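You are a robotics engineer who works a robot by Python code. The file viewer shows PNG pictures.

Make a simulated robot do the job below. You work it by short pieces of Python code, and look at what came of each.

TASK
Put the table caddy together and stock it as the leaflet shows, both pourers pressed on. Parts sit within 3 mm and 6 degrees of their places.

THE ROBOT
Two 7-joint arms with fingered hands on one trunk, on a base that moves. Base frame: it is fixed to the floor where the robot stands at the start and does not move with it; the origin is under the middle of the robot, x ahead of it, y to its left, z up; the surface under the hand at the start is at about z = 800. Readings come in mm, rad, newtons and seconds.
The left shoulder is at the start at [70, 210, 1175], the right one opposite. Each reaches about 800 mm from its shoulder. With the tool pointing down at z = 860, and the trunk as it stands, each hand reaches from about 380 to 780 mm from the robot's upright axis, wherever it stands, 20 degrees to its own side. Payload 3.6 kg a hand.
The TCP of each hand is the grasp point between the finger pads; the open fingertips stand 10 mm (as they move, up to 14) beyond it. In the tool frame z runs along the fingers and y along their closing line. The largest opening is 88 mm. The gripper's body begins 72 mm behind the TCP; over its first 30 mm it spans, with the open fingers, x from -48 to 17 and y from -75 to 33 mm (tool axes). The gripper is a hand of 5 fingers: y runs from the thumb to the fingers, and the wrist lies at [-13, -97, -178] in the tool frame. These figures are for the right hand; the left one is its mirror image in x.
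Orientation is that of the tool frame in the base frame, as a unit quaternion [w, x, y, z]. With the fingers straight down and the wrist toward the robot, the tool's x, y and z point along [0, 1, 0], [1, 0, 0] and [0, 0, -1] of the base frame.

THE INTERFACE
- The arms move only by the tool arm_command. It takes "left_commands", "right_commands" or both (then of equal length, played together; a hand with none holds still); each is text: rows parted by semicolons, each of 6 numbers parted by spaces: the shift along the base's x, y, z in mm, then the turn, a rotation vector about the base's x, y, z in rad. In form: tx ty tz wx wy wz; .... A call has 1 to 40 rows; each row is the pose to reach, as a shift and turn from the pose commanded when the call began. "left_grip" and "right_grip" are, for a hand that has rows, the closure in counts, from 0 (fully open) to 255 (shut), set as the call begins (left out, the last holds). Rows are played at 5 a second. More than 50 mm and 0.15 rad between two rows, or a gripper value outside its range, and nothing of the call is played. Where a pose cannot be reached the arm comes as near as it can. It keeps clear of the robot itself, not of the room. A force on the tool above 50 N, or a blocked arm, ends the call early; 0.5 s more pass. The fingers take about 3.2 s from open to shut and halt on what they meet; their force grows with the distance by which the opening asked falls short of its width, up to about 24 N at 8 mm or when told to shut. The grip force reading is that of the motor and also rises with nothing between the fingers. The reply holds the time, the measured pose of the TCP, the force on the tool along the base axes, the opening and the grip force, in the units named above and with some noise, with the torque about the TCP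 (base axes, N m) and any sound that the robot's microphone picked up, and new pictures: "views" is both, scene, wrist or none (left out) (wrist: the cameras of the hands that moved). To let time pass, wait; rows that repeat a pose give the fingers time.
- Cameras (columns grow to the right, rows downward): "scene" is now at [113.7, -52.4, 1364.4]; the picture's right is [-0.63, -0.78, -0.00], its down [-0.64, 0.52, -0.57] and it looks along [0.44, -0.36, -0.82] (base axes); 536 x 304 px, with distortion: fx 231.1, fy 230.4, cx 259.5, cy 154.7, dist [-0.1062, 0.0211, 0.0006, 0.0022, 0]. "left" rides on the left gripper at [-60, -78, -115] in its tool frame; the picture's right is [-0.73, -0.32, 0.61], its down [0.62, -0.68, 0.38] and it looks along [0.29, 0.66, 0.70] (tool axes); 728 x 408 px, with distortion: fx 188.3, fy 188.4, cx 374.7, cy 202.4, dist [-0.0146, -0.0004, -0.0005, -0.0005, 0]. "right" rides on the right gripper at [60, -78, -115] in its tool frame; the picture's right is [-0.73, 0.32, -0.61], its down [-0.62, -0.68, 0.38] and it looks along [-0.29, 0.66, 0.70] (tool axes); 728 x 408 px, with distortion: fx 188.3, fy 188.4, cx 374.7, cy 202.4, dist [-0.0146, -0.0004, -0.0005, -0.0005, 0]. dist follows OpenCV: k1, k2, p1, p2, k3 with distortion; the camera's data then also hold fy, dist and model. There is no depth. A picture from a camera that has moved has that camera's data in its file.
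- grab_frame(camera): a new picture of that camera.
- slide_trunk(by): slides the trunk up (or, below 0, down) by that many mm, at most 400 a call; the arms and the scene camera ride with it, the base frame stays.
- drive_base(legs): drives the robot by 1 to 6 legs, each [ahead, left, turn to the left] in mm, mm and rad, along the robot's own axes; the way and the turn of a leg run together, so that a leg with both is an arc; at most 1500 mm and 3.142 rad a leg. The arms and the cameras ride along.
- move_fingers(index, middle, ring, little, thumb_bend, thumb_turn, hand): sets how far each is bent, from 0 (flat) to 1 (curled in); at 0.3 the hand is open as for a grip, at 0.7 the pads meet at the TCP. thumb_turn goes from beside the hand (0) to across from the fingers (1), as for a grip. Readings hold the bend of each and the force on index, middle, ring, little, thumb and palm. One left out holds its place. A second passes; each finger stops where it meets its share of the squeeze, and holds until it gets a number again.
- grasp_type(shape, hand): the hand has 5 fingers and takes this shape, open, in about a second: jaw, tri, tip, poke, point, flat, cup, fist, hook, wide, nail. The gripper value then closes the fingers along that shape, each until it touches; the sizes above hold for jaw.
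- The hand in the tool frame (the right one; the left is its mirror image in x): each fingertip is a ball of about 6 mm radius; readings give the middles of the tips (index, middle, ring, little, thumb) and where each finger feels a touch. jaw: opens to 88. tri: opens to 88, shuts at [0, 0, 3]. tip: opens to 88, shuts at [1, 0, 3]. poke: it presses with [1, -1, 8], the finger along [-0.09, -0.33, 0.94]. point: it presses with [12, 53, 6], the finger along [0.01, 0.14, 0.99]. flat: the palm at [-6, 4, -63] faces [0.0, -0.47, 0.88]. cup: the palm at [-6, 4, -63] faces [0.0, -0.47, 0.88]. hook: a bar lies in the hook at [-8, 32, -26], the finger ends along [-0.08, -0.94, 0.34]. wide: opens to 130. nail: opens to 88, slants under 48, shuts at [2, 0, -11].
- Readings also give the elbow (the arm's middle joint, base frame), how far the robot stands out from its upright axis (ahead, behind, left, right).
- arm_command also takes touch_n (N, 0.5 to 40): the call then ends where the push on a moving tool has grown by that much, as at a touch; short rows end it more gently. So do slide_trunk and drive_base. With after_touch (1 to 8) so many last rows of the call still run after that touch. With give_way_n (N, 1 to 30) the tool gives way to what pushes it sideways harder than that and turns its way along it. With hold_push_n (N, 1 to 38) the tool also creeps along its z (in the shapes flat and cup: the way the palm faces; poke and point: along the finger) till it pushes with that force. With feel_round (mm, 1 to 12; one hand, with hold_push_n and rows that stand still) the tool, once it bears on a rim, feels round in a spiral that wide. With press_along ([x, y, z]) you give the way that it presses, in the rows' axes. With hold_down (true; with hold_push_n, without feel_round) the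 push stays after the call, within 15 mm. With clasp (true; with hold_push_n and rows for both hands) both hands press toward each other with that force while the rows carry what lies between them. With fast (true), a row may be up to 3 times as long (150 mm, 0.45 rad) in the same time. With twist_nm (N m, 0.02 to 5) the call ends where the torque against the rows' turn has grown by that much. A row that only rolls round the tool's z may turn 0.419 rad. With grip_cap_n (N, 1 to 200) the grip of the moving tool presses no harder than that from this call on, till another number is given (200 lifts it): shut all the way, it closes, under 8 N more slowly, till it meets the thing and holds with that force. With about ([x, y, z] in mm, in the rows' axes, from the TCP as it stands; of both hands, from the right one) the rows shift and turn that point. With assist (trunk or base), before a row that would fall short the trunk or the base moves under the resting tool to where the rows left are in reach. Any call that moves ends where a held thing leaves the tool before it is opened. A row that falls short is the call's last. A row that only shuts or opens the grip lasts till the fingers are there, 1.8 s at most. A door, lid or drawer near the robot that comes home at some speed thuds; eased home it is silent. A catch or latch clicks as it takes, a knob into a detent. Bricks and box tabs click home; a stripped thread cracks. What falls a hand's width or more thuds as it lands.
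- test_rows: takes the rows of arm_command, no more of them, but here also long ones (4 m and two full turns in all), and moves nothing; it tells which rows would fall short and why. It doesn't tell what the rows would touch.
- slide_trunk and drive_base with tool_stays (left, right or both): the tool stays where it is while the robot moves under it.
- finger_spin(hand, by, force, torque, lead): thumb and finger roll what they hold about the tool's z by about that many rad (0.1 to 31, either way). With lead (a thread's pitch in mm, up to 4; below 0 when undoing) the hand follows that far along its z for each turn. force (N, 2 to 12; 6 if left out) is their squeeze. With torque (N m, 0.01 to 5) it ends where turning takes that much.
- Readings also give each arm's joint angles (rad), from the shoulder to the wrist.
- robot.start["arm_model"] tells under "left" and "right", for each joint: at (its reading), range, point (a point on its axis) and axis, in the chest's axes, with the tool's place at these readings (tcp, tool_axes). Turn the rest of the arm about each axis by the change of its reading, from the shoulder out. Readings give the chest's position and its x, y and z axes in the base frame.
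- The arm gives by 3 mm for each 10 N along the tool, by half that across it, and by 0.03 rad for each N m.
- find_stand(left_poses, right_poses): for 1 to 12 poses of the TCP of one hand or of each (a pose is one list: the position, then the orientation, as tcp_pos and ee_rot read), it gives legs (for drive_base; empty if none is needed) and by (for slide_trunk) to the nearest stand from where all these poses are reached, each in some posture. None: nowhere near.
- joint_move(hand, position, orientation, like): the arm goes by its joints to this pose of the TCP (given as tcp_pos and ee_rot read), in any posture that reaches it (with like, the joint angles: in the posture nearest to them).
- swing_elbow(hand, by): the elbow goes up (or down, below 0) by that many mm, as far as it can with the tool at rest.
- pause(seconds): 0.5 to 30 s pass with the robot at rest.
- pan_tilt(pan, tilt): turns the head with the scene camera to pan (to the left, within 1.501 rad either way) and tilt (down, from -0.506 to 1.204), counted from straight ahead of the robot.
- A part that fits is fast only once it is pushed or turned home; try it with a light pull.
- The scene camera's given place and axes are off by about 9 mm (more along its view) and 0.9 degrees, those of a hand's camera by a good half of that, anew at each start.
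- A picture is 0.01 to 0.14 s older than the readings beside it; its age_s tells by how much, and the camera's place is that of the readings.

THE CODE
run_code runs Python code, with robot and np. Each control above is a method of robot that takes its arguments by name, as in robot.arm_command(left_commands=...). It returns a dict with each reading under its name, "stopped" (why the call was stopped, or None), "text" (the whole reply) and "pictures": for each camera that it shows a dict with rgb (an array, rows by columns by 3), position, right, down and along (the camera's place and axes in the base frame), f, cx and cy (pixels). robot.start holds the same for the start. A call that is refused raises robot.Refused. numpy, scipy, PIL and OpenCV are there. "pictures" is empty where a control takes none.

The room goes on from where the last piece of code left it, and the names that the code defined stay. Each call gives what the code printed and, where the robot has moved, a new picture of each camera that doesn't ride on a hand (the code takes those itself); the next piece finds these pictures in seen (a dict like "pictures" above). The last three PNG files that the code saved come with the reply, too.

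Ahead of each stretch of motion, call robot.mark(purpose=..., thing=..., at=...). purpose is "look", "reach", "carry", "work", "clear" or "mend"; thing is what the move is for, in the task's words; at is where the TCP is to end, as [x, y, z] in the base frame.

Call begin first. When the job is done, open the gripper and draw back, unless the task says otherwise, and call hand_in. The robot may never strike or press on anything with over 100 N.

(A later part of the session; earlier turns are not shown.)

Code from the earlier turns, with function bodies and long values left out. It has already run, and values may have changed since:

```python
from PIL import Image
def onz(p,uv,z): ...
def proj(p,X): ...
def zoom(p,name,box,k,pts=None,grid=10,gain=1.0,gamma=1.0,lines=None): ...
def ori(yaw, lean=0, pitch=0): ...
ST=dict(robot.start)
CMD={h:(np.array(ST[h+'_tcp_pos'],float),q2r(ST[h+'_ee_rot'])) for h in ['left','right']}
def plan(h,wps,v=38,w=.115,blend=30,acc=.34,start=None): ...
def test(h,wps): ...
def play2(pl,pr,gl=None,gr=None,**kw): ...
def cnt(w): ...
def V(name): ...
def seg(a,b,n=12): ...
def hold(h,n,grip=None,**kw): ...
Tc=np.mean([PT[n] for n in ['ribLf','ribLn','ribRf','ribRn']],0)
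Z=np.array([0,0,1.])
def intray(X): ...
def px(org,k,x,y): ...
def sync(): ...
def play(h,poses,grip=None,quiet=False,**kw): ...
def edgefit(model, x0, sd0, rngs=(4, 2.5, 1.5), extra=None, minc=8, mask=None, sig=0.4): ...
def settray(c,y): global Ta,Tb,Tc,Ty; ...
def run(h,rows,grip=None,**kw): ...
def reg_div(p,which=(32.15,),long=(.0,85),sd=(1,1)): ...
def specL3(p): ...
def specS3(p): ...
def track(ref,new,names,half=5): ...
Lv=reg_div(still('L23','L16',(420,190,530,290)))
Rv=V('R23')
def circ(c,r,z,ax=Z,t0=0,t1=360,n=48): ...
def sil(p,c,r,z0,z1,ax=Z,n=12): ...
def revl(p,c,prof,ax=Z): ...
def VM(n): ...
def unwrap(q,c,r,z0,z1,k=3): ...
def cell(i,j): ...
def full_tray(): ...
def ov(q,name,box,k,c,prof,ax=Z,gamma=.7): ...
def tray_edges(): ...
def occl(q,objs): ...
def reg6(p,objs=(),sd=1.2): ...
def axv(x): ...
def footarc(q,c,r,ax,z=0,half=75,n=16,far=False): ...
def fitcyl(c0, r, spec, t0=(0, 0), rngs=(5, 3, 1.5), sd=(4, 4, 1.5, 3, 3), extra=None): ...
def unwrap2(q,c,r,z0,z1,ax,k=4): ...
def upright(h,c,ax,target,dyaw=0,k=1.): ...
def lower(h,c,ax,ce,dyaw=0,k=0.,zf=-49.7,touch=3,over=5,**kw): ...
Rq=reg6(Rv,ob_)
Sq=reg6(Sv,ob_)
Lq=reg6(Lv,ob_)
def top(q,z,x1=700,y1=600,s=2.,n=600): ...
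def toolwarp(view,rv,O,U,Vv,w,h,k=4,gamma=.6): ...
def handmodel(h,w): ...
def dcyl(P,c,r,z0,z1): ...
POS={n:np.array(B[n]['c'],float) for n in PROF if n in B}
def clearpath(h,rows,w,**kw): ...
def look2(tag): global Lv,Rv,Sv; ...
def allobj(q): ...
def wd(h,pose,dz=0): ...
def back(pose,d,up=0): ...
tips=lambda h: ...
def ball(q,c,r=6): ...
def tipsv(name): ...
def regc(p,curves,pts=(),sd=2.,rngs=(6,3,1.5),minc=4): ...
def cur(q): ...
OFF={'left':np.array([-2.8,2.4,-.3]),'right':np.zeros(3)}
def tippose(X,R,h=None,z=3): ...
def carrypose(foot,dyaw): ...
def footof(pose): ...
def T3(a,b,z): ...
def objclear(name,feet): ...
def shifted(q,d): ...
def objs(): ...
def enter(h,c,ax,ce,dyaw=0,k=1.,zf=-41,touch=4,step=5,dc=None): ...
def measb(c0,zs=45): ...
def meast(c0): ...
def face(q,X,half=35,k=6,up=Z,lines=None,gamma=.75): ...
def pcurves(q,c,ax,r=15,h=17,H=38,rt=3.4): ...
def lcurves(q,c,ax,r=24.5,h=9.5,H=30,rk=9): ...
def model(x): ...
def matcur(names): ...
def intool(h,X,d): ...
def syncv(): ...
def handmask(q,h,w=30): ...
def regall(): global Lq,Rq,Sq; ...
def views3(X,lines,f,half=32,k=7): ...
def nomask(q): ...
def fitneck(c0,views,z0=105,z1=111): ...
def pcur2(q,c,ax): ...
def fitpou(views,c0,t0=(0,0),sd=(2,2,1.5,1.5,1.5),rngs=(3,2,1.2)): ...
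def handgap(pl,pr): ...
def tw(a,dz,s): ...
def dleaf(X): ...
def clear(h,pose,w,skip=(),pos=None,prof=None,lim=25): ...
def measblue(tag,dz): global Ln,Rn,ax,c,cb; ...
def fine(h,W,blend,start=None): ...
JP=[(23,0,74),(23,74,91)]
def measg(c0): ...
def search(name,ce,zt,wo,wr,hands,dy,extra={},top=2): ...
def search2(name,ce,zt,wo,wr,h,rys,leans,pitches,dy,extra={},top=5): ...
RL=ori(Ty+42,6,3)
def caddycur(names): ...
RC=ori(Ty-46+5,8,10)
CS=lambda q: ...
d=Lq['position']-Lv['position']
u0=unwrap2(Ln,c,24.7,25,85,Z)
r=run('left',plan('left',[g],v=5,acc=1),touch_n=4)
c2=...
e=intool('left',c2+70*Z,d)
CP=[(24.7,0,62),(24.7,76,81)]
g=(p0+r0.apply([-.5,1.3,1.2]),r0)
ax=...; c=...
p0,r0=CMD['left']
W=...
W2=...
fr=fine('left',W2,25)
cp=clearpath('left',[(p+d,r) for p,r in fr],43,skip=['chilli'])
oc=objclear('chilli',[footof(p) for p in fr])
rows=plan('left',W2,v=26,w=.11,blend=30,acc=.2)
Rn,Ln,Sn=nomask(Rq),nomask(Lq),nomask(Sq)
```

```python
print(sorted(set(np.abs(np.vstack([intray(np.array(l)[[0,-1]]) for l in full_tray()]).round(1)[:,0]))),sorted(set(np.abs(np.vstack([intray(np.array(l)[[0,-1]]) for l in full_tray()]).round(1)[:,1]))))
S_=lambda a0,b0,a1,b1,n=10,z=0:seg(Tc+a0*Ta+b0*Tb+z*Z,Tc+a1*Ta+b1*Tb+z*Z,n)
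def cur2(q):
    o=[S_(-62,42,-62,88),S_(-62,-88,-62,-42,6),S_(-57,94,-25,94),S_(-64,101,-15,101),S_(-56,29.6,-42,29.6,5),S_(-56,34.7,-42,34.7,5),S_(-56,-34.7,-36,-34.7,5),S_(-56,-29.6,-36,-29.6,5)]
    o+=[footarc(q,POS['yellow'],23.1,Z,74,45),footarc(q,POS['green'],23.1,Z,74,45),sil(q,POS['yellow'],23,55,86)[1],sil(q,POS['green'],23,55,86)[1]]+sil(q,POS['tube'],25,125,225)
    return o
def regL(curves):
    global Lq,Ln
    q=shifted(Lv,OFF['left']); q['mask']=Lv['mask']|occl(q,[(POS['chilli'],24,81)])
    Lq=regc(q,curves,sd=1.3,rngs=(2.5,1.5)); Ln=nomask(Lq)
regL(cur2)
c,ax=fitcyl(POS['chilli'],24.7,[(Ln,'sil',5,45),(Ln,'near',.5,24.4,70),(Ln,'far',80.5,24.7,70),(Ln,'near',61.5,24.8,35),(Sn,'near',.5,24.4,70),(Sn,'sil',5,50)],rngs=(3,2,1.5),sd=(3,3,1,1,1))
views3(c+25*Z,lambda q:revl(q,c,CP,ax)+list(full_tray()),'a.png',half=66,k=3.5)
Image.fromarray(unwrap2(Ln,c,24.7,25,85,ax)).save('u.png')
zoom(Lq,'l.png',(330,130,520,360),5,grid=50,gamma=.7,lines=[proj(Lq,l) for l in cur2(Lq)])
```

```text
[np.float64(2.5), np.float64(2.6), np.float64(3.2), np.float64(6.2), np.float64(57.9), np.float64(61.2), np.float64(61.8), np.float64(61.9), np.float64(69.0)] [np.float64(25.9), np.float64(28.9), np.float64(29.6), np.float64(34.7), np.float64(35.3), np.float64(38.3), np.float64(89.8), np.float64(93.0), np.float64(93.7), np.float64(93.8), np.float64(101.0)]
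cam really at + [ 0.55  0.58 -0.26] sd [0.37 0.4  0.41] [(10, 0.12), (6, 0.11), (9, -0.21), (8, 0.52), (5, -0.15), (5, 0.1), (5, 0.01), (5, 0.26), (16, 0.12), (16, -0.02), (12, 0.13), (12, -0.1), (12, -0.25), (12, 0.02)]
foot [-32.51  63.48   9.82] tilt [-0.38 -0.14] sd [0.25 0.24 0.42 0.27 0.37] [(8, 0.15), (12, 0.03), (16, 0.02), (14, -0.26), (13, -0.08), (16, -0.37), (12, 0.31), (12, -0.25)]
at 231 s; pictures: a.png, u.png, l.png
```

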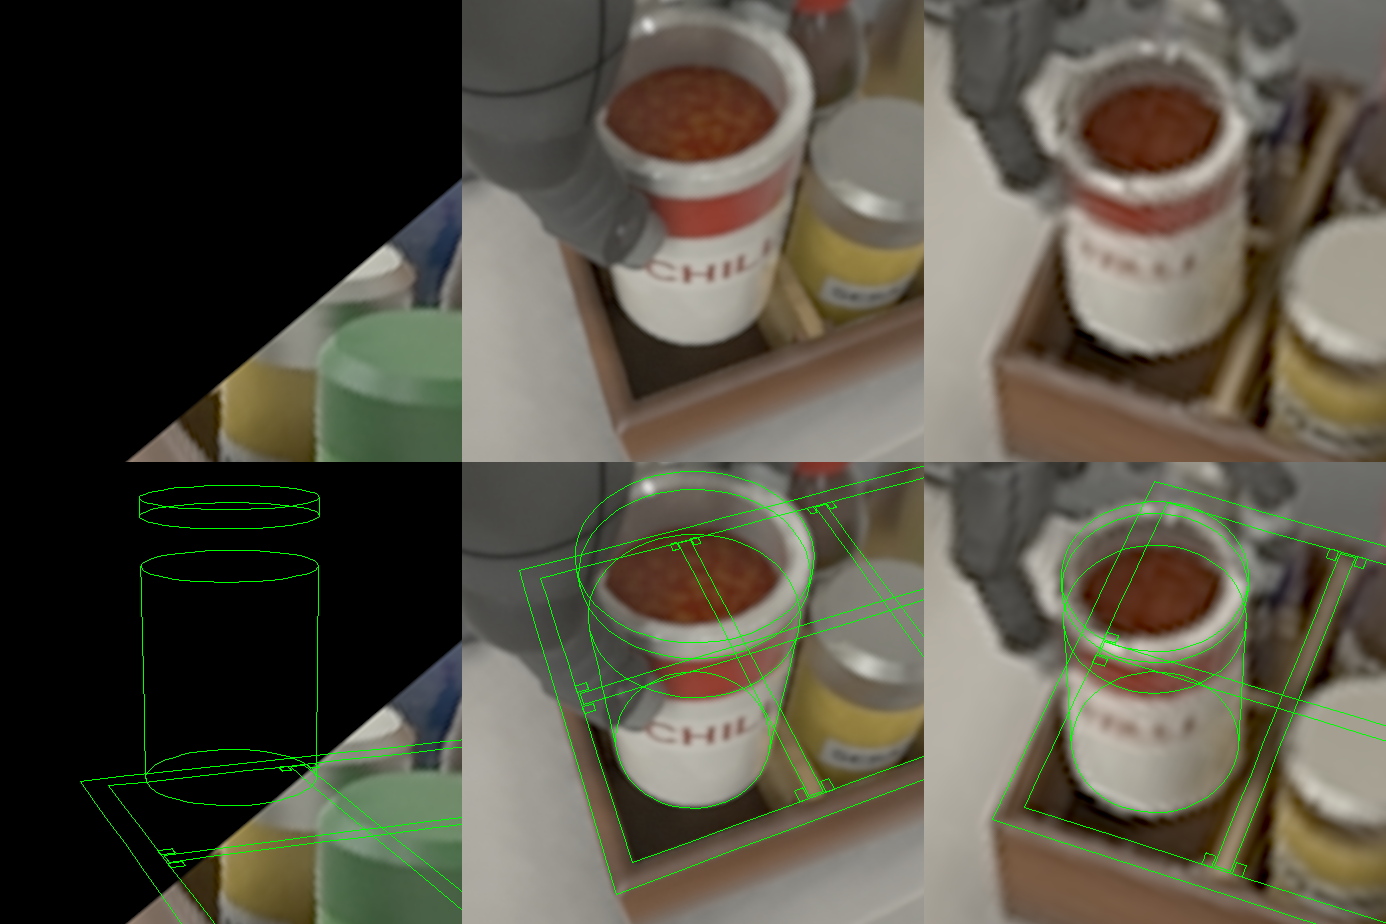

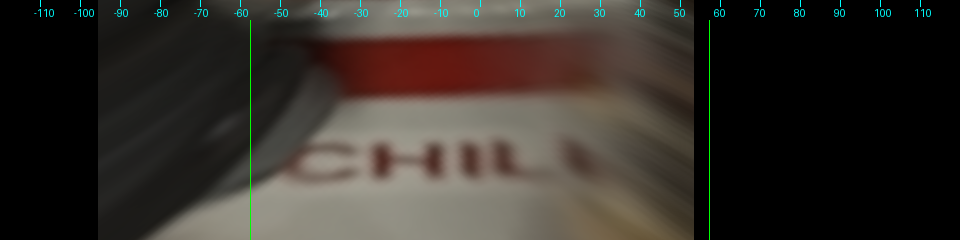

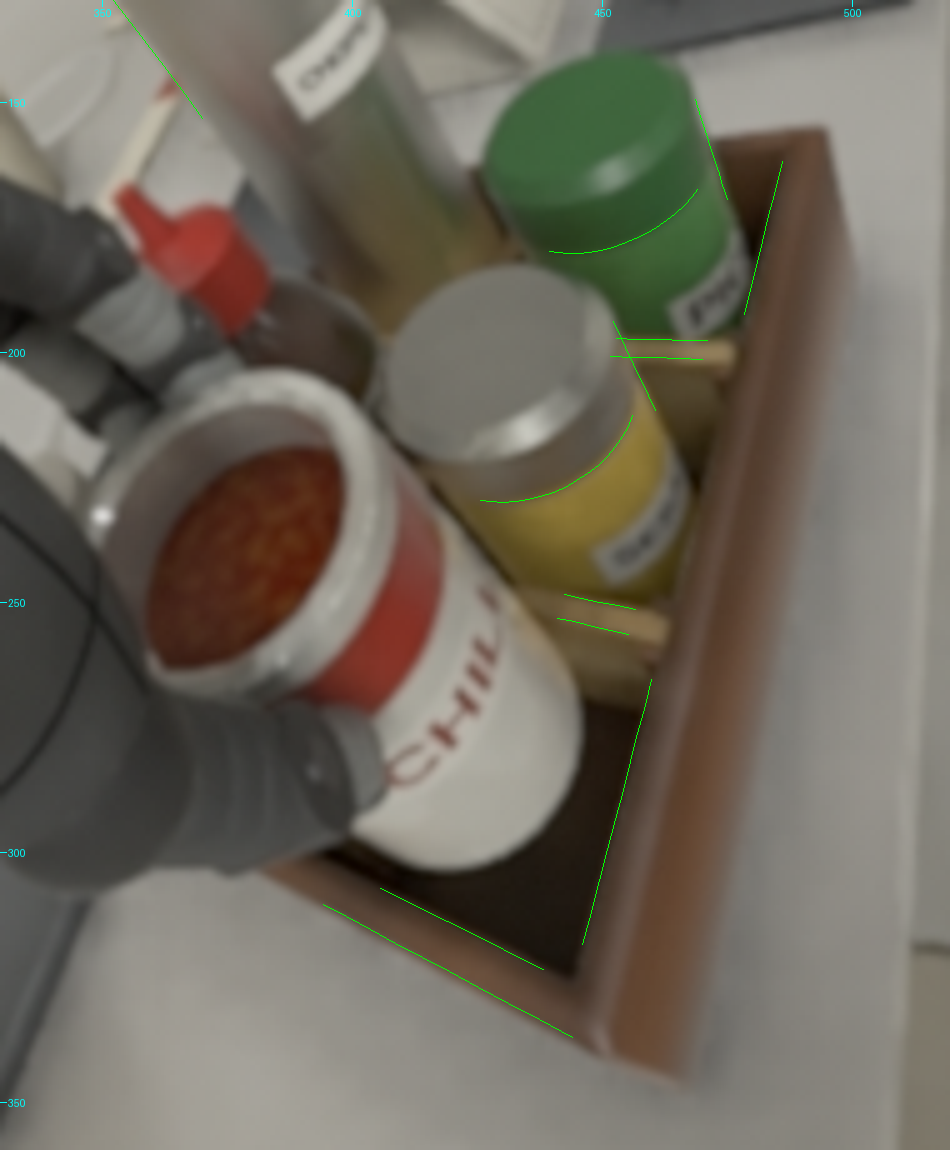

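```python
OFF['left']=Lq['position']-Lv['position']
inT=CMD['left'][1].inv().apply(c-CMD['left'][0]-OFF['left'])
POS['chilli']=enter('left',c,ax,cell(-1,1),0,.6)
look2('80'); syncv(); regall(); Sn=nomask(Sq)
def cur3(q):
    o=[S_(-62,42,-62,88),S_(-62,-22,-62,22),S_(-57,94,-35,94,6),S_(-64,101,-25,101),S_(-56,29.6,-45,29.6,5),S_(-56,34.7,-45,34.7,5)]
    o+=[footarc(q,POS['yellow'],23.1,Z,74,45),sil(q,POS['yellow'],23,55,86)[1],sil(q,POS['green'],23,55,86)[1],footarc(q,POS['green'],21,Z,92,60,far=True)]+sil(q,POS['tube'],25,125,225)
    return o
regL(cur3)
def measc(c0):
    print('by grip',intray(CMD['left'][0]+Lq['position']-Lv['position']+CMD['left'][1].apply(inT)))
    return fitcyl(c0,24.7,[(Ln,'sil',50,76),(Ln,'far',80.5,24.7,70),(Ln,'near',61.5,24.8,35),(Sn,'near',61.5,24.8,50),(Sn,'sil',45,76)],rngs=(2.5,1.5),sd=(3,3,.5,.3,.3))
c,ax=measc(POS['chilli'])
views3(c+55*Z,lambda q:revl(q,c,CP,ax)+list(full_tray()),'a.png',half=66,k=3.5)
zoom(Lq,'l.png',(300,100,520,360),4.4,grid=50,gamma=.7,lines=[proj(Lq,l) for l in cur3(Lq)])
```

```text
left t 233.6 pos [445.58 -79.7  888.64] ypl [-68.53   8.3   10.26] F [-0.1, -0.3, -1.8] None T [0.0, 0.03, -0.03] w 41.3 ff [6.5, 6.4, 0.0, 0.0, 13.1, 0.0] elbow [408.8, 319.8, 1154.3] stopped None
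went [  1.65   1.37 -50.29] of [  0.92   0.61 -50.83]
reg [0. 0. 0.] px [0. 0.] n 0
reg [0. 0. 0.] px [0. 0.] n 0
reg [0. 0. 0.] px [0. 0.] n 0
reg [0. 0. 0.] px [ 0. -0.] n 0
reg [-0.07 -0.17 -0.02] px [-0.11  0.01] n 24
left off [-0.69  2.31 -1.71] right off [ 0.96  0.13 -0.89]
cam really at + [-0.19 -0.99 -1.17] sd [0.33 0.33 0.37] [(2, 0.12), (8, 0.3), (2, -0.79), (3, 0.2), (5, -0.18), (5, 0.06), (16, -0.12), (12, 0.3), (12, 0.01), (16, -0.23), (12, -0.39), (8, 0.06)]
by grip [-31.39  64.38 -41.64]
foot [-32.18  64.98 -41.12] tilt [-0.01  0.04] sd [0.4  0.43 0.34 0.28 0.29] [(4, -0.42), (12, 0.11), (14, -0.04), (15, 0.05), (16, -0.27), (12, -0.04), (12, 0.02)]
at 234 s; pictures: scene, a.png, l.png
```

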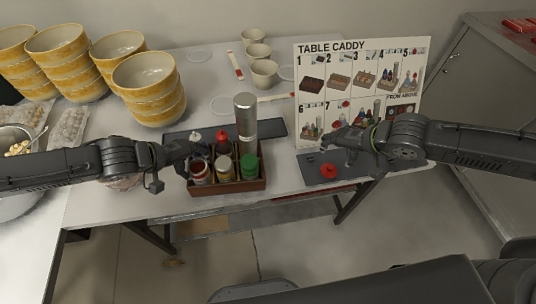

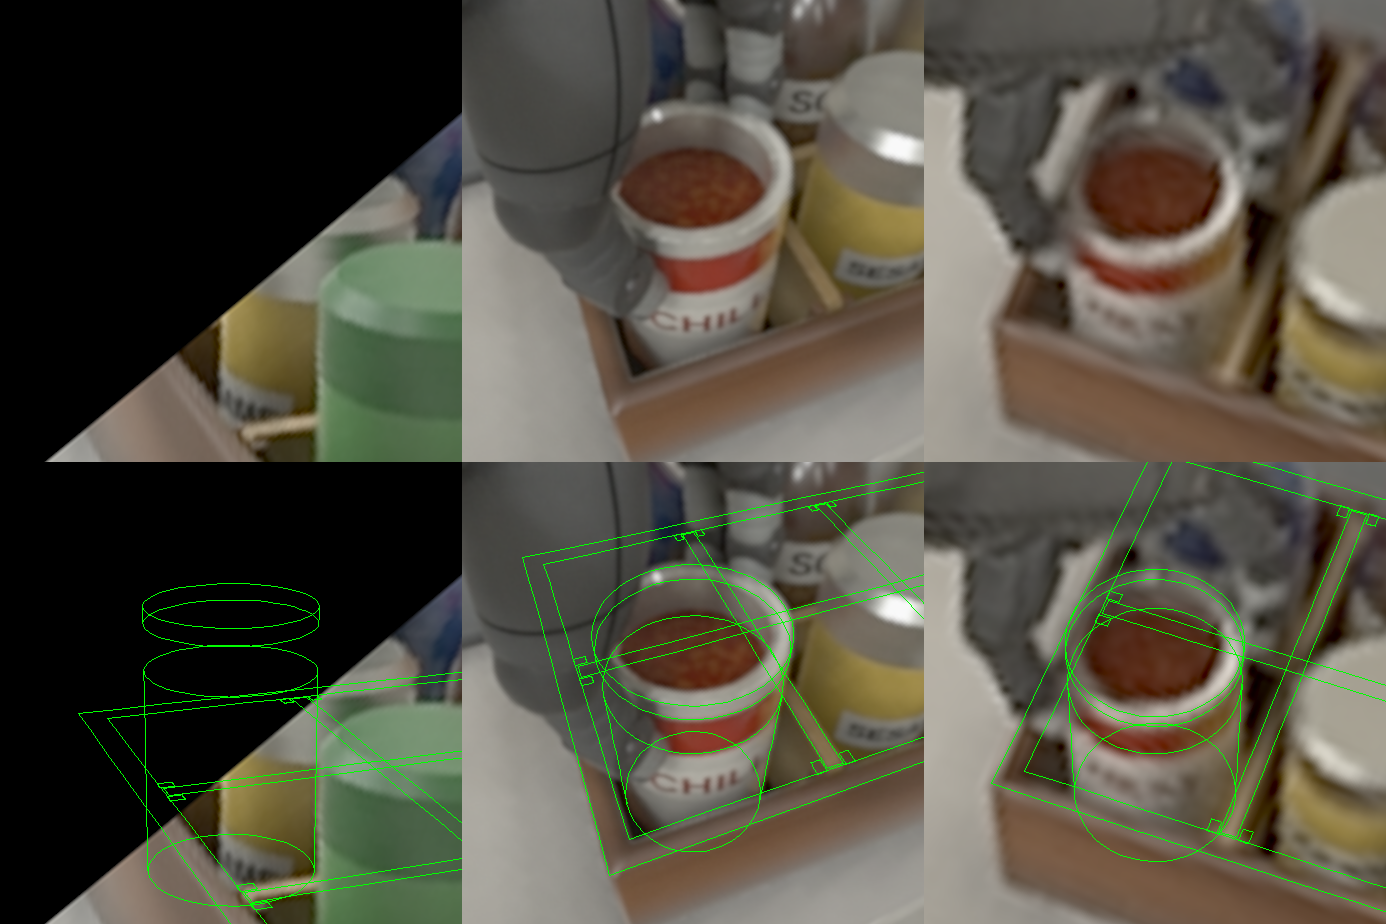

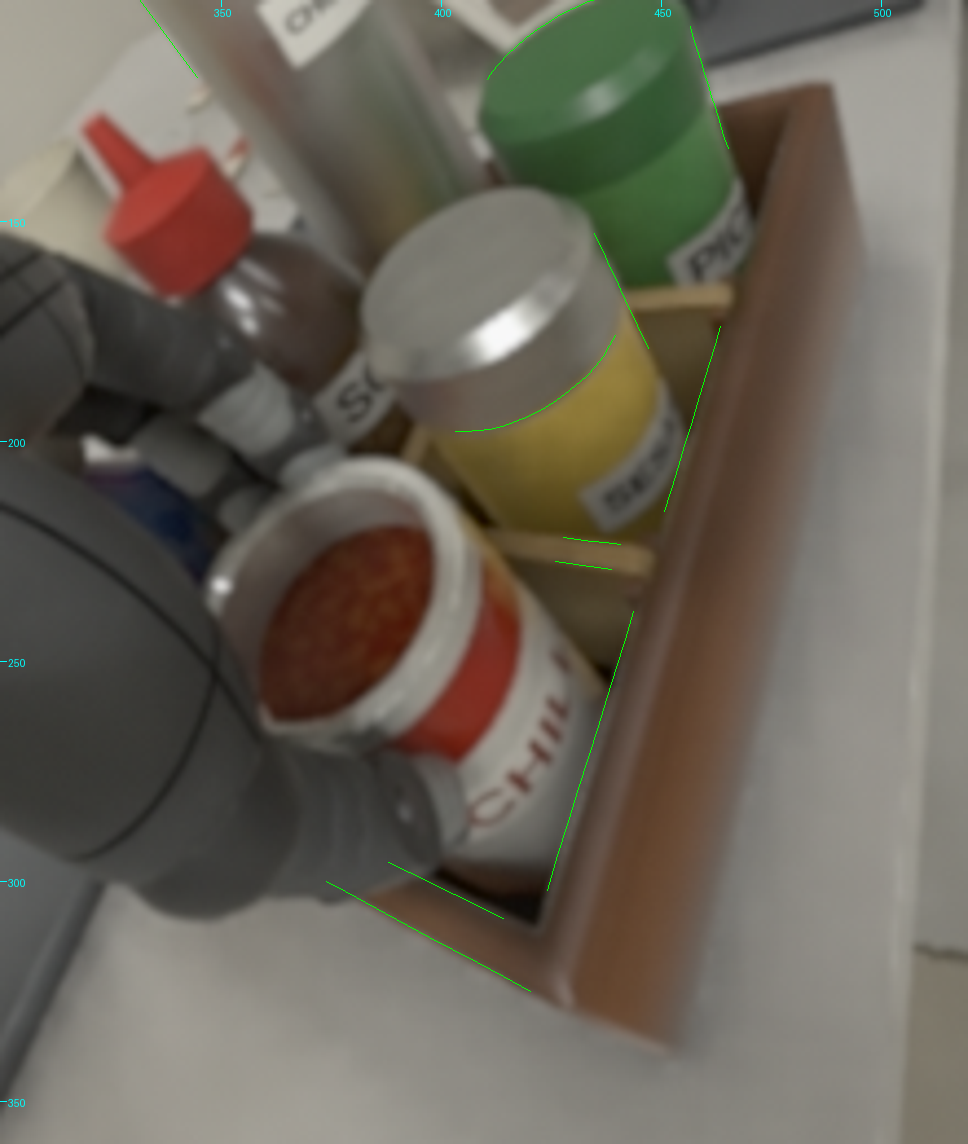

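```python
c=T3(-31.8,64.7,Tc[2]-41.3)
lower('left',c,Z,cell(-1,1),touch=3,over=4)
POS['chilli']=cell(-1,1)-49.7*Z
look2('81'); syncv(); regall(); Sn=nomask(Sq); regL(cur3); c,ax=measc(POS['chilli']); print(ST['left_wrist_force'],ST['left_finger forces'])
d=Lq['position']-Lv['position']; p0,r0=CMD['left']
# left waits where its camera sees the pot from the side
park=(T3(55,225,950),ori(-80,3,5))
WL=[(p0+38*Z-2*Ta+2*Tb,r0),(T3(-32,130,945),r0),park]
fl=fine('left',WL,18); print(clearpath('left',[(p+d,r) for p,r in fl],58))
q2=regc(nomask(Rv),matcur(['lid']),rngs=(3,1.5)); dl=q2['position']-Rv['position']
gL=(POS['lid']+24*Z-RL.apply([0,0,3])-dl,RL); pL=tippose(POS['chilli']+98*Z,RL)
print(handgap(park,pL),intray(park[0]+park[1].apply([-60,-78,-115])),test('left',plan('left',WL)))
views=[face(q,POS['lid']+14*Z,35,7,gamma=.6) for q in (q2,V('R47'),V('R56'))]; Image.fromarray(np.hstack(views)).save('a.png')
```

```text
left t 235.3 pos [444.07 -79.86 882.72] ypl [-68.45   8.31  10.38] F [-0.1, -0.5, -0.5] None T [0.08, 0.02, 0.0] w 41.3 ff [6.5, 6.5, 0.1, 0.1, 13.4, 0.0] elbow [406.3, 324.0, 1149.0] stopped stopped in row 6 (left hand): the force on the tool changed by as much as was asked; the commanded pose now lies on the row's line, as far along as the tool got
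   >> stopped in row 6 (left hand): the force on the tool changed by as much as was asked; the commanded pose now lies on the row's line, as far along as the tool got
went [-1.51 -0.16 -5.92] of -8.400000000000048
reg [0. 0. 0.] px [0. 0.] n 0
reg [0. 0. 0.] px [ 0. -0.] n 0
reg [0. 0. 0.] px [0. 0.] n 0
reg [0. 0. 0.] px [-0.  0.] n 0
reg [-0.08 -0.19 -0.02] px [-0.12  0.01] n 23
left off [-0.69  2.31 -1.71] right off [ 0.96  0.13 -0.89]
cam really at + [ 0.23 -1.22 -1.57] sd [0.33 0.32 0.37] [(2, 0.3), (8, 0.25), (1, -0.8), (2, 0.17), (5, -0.27), (5, 0.1), (16, -0.16), (12, 0.25), (12, 0.02), (16, -0.25), (11, -0.31), (8, 0.21)]
by grip [-32.14  63.49 -47.95]
foot [-31.8   63.6  -49.26] tilt [-0.05  0.07] sd [0.41 0.44 0.36 0.29 0.29] [(2, -0.02), (12, -0.04), (15, -0.42), (15, -0.01), (16, -0.19), (12, -0.32), (12, 0.18)]
[-0.1, -0.5, -0.5] [6.5, 6.5, 0.1, 0.1, 13.4, 0.0]
{'blue': (9.5, 'middle', 0), 'yellow': (11.5, 'index', 0), 'chilli': (4.0, 'thumb', 0), 'white': (8.9, 'middle', 0), 'tray': (18.5, 'thumb', 0)}
cam really at + [ 1.69  0.54 -1.68] sd [0.5  0.53 1.19] [(24, -0.11), (16, -0.3), (16, -0.02)]
105.16058715843599 [-38.67 268.21 204.84] every row is in reach
left fingertips at the last pose, as now bent (base frame): [[584.0, 5.0, 947.0], [598.0, 8.0, 946.0], [608.0, 45.0, 1001.0], [618.0, 48.0, 1004.0], [581.0, 62.0, 943.0]]
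at 235 s; pictures: scene, a.png
```

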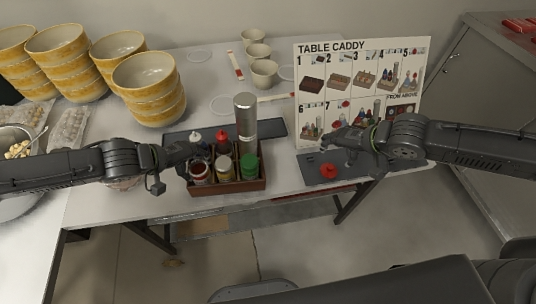

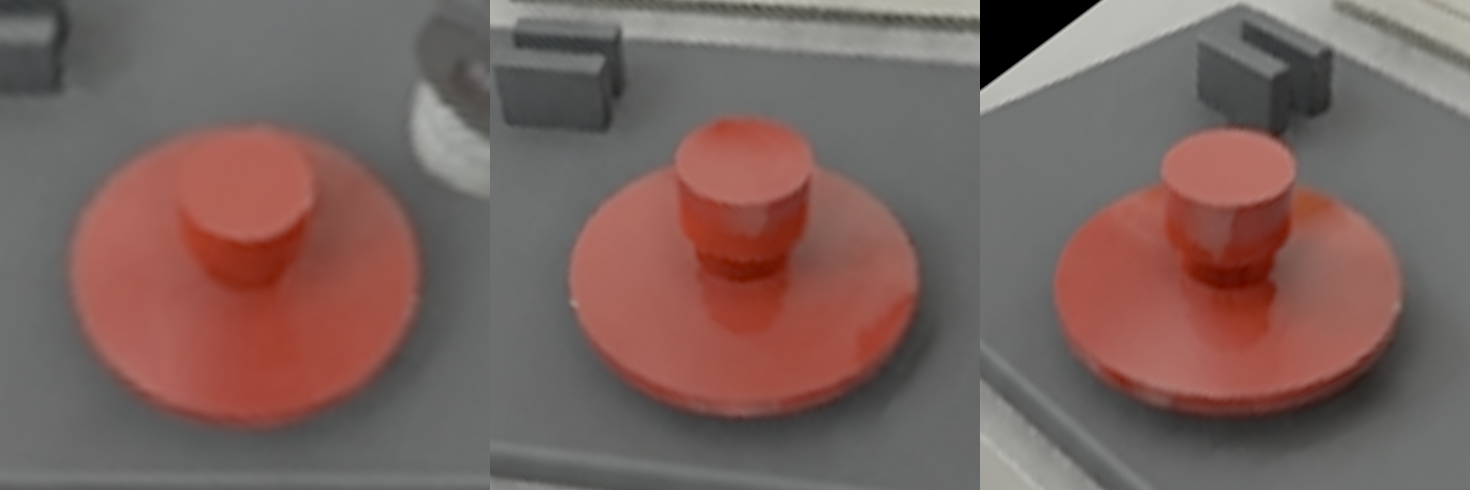

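```python
POS['chilli']=T3(-32,63.6,Tc[2]-49.7)
park=(T3(55,225,968),ori(-80,3,5)); WL[-1]=park; WL[1]=(T3(-32,130,952),r0)
gL=(POS['lid']+24*Z-RL.apply([0,0,3])-dl,RL)
robot.mark(purpose='clear',thing='chilli pot',at=list(map(float,park[0])))
hold('left',1,grip=cnt(58),quiet=True)
pl=plan('left',WL,v=26,blend=18,acc=.25); pr=plan('right',[gL],v=6.5,acc=.3); print(len(pl),len(pr))
assert test('left',pl).startswith('every') and test('right',pr).startswith('every')
robot.mark(purpose='reach',thing='chilli lid',at=list(map(float,gL[0])))
play2(pl,pr,None,cnt(30)); sync()
look2('82'); syncv(); OFF['left']=np.array([-1,1.6,-1.8]); regall(); Ln,Sn=nomask(Lq),nomask(Sq)
q2=regc(Rv,matcur(['lid']),rngs=(3,1.5)); d=q2['position']-Rv['position']
print('knob in tool',intool('right',POS['lid']+24*Z,d))
zoom(q2,'r.png',(280,160,460,320),6,gamma=.7,lines=[proj(q2,l) for l in matcur(['lid'])(q2)])
zoom(Lq,'l.png',(380,0,620,200),5,grid=50,gamma=.7,lines=allobj(Lq))
```

```text
13 11
left t 240.8 pos [584.8  31.7 965.4] yaw/lean/pitch [-80.13   3.05   4.69] F [-0.4, -0.2, 0.6] T [-0.01, 0.0, 0.02] w 59.4 ff [0.1, 0.1, 0.1, 0.1, 0.0, 0.0] elbow [387.0, 355.2, 1191.7] stopped None
right t 240.8 pos [ 296.7 -399.2  834.9] yaw/lean/pitch [18.68  5.75  3.  ] F [0.0, 0.0, 0.8] T [-0.01, -0.01, 0.01] w 29.5 ff [0.0, 0.0, 0.0, 0.0, 0.1, 0.0] elbow [-41.0, -527.5, 1156.3] stopped None
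reg [ 1.06 -0.46  0.15] px [ 1.03 -0.28] n 14
reg [ 0.12 -0.05  0.01] px [ 0.17 -0.05] n 12
reg [0. 0. 0.] px [0. 0.] n 0
reg [0. 0. 0.] px [0. 0.] n 0
reg [-0.07 -0.16 -0.01] px [-0.1   0.01] n 22
left off [ 0.18  1.09 -1.63] right off [ 0.96  0.13 -0.89]
cam really at + [ 1.49  0.08 -0.43] sd [0.52 0.53 1.38] [(16, -0.28), (0, None), (0, None)]
knob in tool [ 0.88 -0.51  3.14]
at 241 s; pictures: scene, r.png, l.png
```

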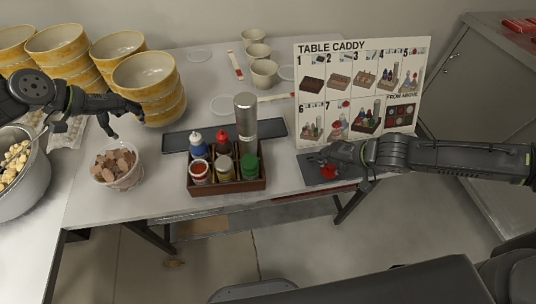

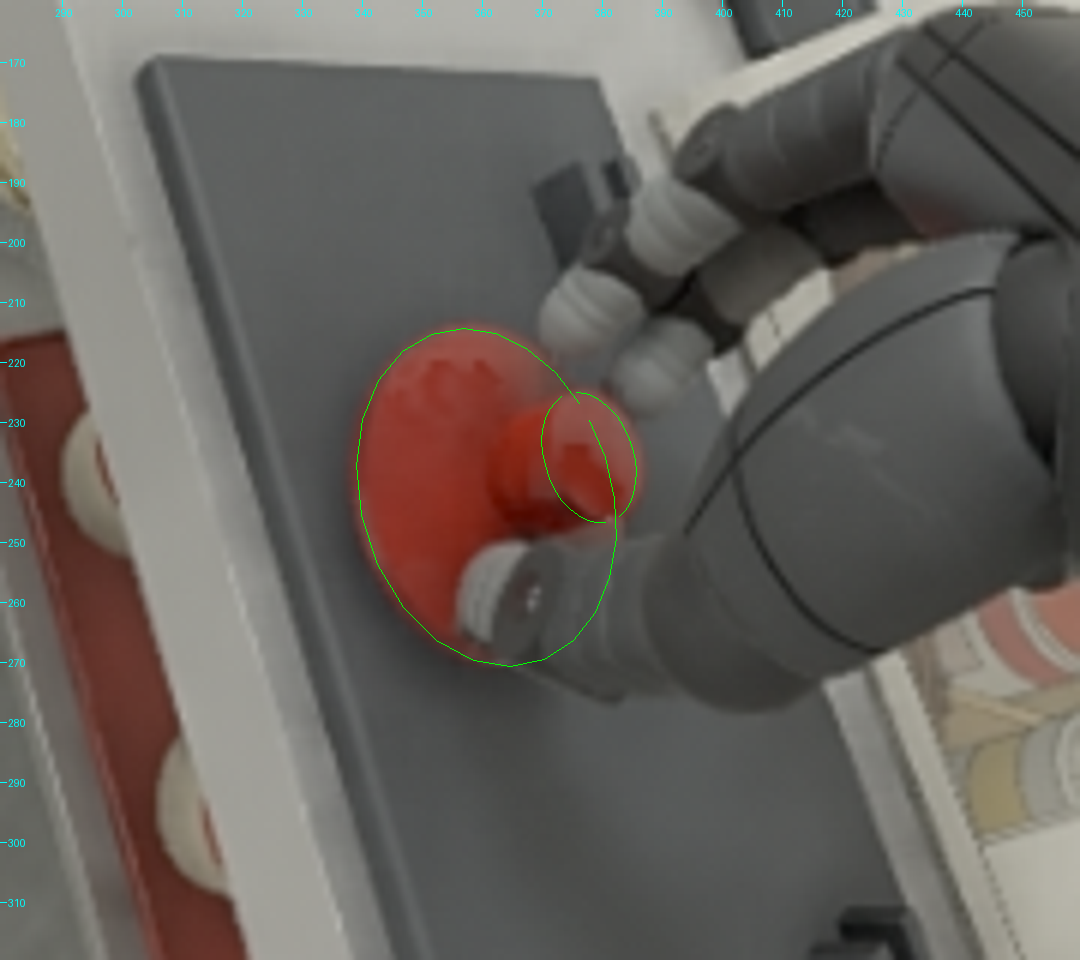

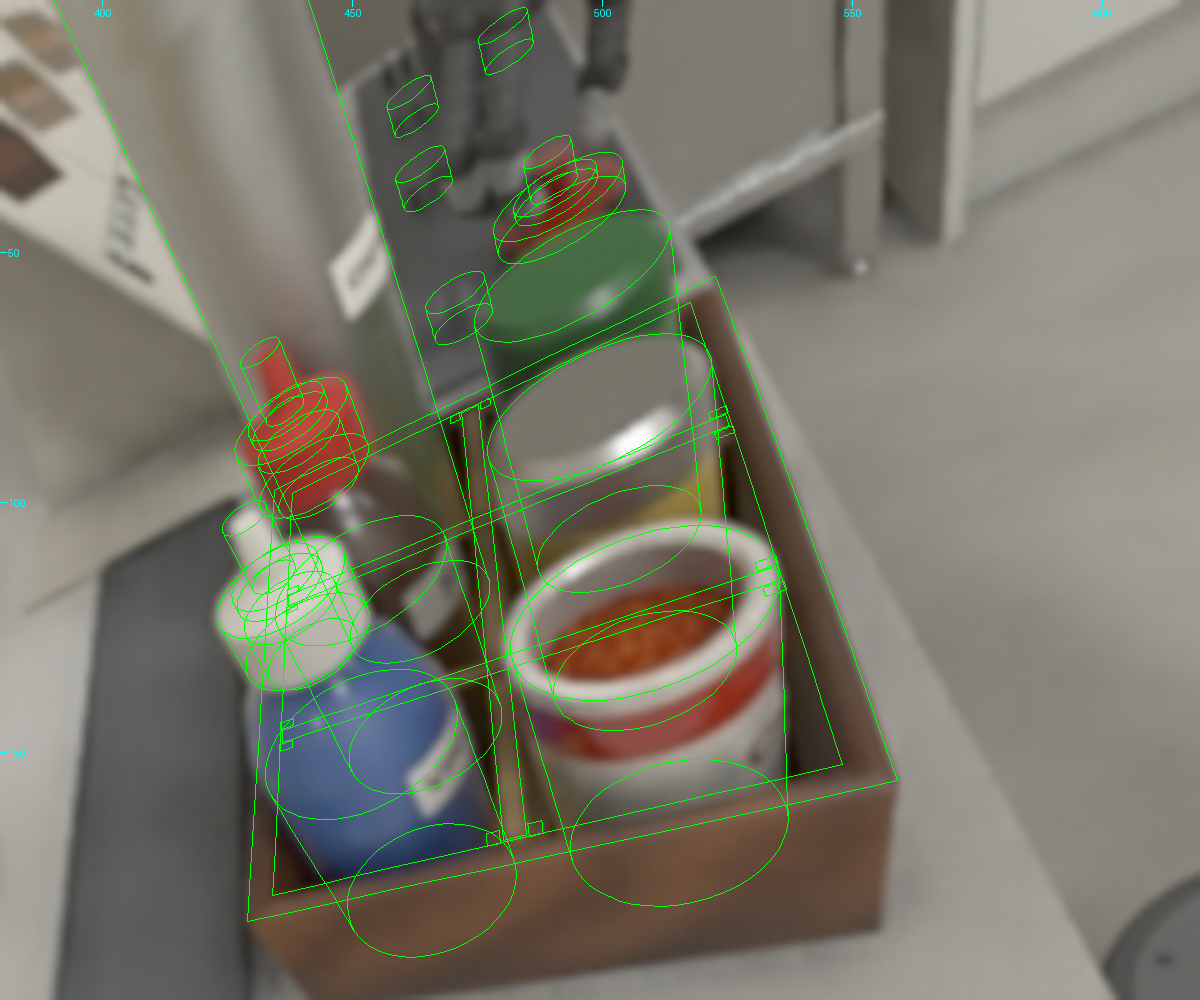

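```python
hold('right',1,grip=255,grip_cap_n=8)
look2('83'); syncv(); print(ST['right_fingertips'],ST['right_touch'])
Rn=nomask(shifted(Rv,d))
def lcur(q,c,ax): return [footarc(q,c,24.9,ax,9.5,75),footarc(q,c,24.9,ax,9.5,75,far=True),footarc(q,c,9.05,ax,28.9,80,far=True),footarc(q,c,9.05,ax,28.9,80),footarc(q,c,24.9,ax,7,70)]+[circ(c,24.9,9.5,ax)]
def fitlid(views,c0,t0=(0,0),sd=(2,2,1.5,2,2),rngs=(3,2,1.2)):
    def model(x):
        o=[]
        for q,idx in views: cv=lcur(q,x[:3],axv(x[3:5])); o+=[(q,cv[i]) for i in idx]
        return o
    x,s,res=edgefit(model,np.r_[c0,t0],np.array(sd),rngs=rngs,minc=3)
    print('lid',intray(x[:3]),'tilt',x[3:],'sd',s,res); return x[:3],axv(x[3:5])
c,ax=fitlid([(Rn,(2,3,5))],POS['lid'],sd=(2,2,.3,2,2)); print(c-POS['lid'])
zoom(Rn,'r.png',(310,180,430,290),9,gamma=.7,lines=[proj(Rn,l) for l in lcur(Rn,c,ax)[2:]])
```

```text
right t 242.7 pos [ 298.79 -400.56  832.89] ypl [18.7   5.95  2.97] F [0.6, -0.1, 1.3] [0.11, 0.02, 0.42] T [-0.04, -0.02, -0.03] w 9.7 ff [2.5, 4.1, 0.1, 0.1, 5.7, 0.0] elbow [-39.7, -526.1, 1157.9] stopped None
[[7.5, 11.9, 2.1], [-6.7, 10.8, 3.5], [-20.7, -5.9, -51.1], [-29.7, -6.8, -56.3], [1.7, -12.2, 3.5]] [[4.9, 8.1, 3.6], [-5.0, 7.9, 3.4], None, None, [1.1, -7.5, 2.8]]
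lid [ -35.1  -284.87  -49.8 ] tilt [-1.29 -0.42] sd [0.36 0.23 0.27 0.63 0.58] [(15, -0.01), (12, 0.26), (43, -0.06)]
[2.28 0.72 0.12]
at 243 s; pictures: scene, r.png
```

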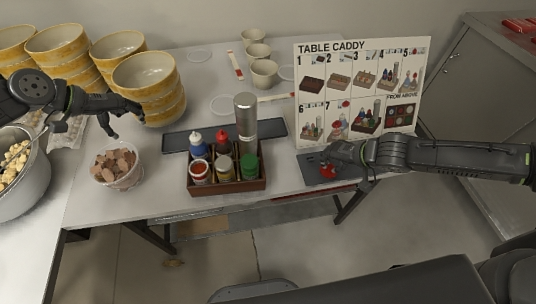

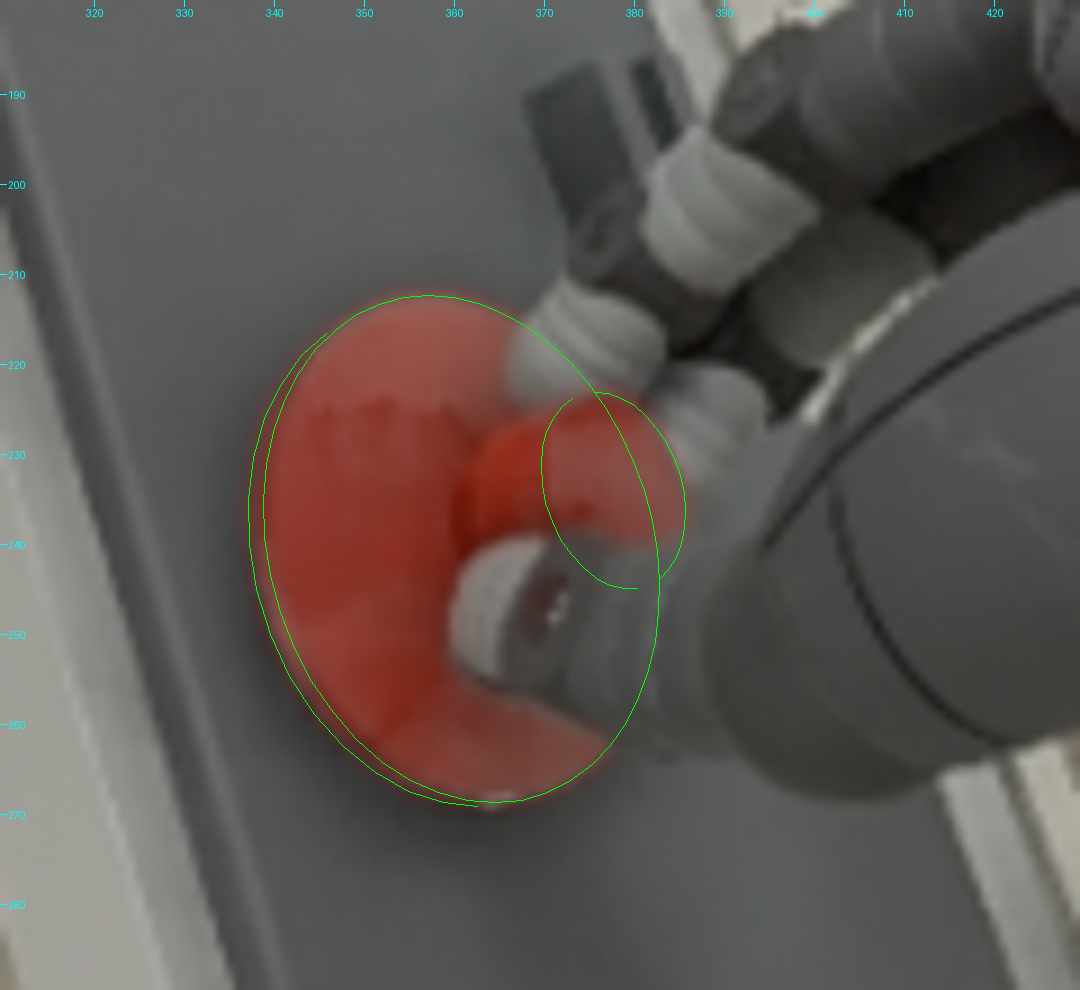

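```python
p0,r0=CMD['right']; ptrue=p0+d; c0=c.copy(); POS['lid']=c.copy(); d=np.array([.8,0,-1.1]); OFF['right']=d
nb=intray(POS['chilli'])
W=[carrypose(c0+40*Z,0),carrypose(T3(-42,-180,916),2),carrypose(T3(-54,-80,920),2),carrypose(T3(-44,10,918),0),carrypose(T3(nb[0]-2,nb[1],916),0),carrypose(T3(nb[0],nb[1],895),0)]
fr=fine('right',W,24); cp=clearpath('right',[(p+d,r) for p,r in fr],12,skip=['lid']); oc=objclear('lid',[footof(p) for p in fr]); print(cp,oc,min(wd('right',p) for p in fr))
assert min(v[0] for k,v in list(cp.items())+list(oc.items()) if k!='chilli')>10
robot.mark(purpose='carry',thing='chilli lid',at=list(map(float,carrypose(T3(nb[0],nb[1],880),0)[0])))
run('right',plan('right',W,v=34,w=.11,blend=24,acc=.25))
look2('84'); syncv(); POS['lid']=footof(CMD['right']); regall(); Rn,Ln,Sn=nomask(Rq),nomask(Lq),nomask(Sq)
zoom(Rq,'r.png',(240,140,480,400),4,grid=50,gamma=.7,lines=[proj(Rq,l) for l in list(full_tray())+revl(Rq,POS['yellow'],JP)+revl(Rq,POS['green'],JP)])
cp_,_=fitcyl(POS['chilli'],24.7,[(Ln,'sil',52,76),(Ln,'near',61.5,24.8,60),(Ln,'near',76.5,24.8,60),(Rn,'sil',50,72),(Rn,'near',61.5,24.8,60),(Rn,'near',76.5,24.8,60)],rngs=(2.5,1.5),sd=(2,2,.6,.05,.05))
c,ax=fitlid([(Rn,(2,3,5)),(Ln,(2,3,5))],POS['lid'])
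views3(c,lambda q:revl(q,cp_,[(24.7,61.5,76.5)])+lcur(q,c,ax)[2:],'a.png',half=46,k=5)
```

```text
{'tube': (13.0, 'little', 29), 'white': (20.4, 'middle', 42), 'chilli': (24.5, 'index', 42)} {'h0': (21.6, 0), 'green': (21.4, 32), 'yellow': (15.2, 42), 'blue': (17.5, 42), 'chilli': (7.8, 42)} 275.06334947072537
right t 247.1 pos [439.33 -81.26 923.29] ypl [18.33  6.17  3.13] F [-0.8, 0.3, -0.6] None T [0.01, -0.01, 0.01] w 10.8 ff [2.9, 6.3, 0.1, 0.0, 7.9, 0.2] elbow [250.8, -382.4, 1163.7] stopped None
reg [ 0.77 -0.34  0.11] px [ 0.74 -0.2 ] n 5
reg [ 0.07 -0.03  0.01] px [ 0.09 -0.02] n 6
reg [ 0.17  0.39 -0.07] px [0.16 0.42] n 6
reg [ 0.01  0.02 -0.01] px [0.01 0.03] n 6
reg [-0.04 -0.1  -0.01] px [-0.06  0.  ] n 8
left off [-0.16  1.24 -1.69] right off [ 0.98  0.41 -1.17]
foot [-31.55  63.72 -48.95] tilt [ 0. -0.] sd [0.15 0.18 0.24 0.05 0.05] [(12, 0.66), (12, -0.1), (16, 0.16), (16, 0.15), (12, 0.38), (12, -0.13), (16, -0.32), (16, 0.05)]
lid [-33.15  64.22  39.28] tilt [-1.93  0.84] sd [0.17 0.21 0.14 0.45 0.46] [(16, 0.03), (13, 0.08), (42, -0.18), (12, -0.04), (11, 0.17), (36, -0.11)]
at 247 s; pictures: scene, r.png, a.png
```

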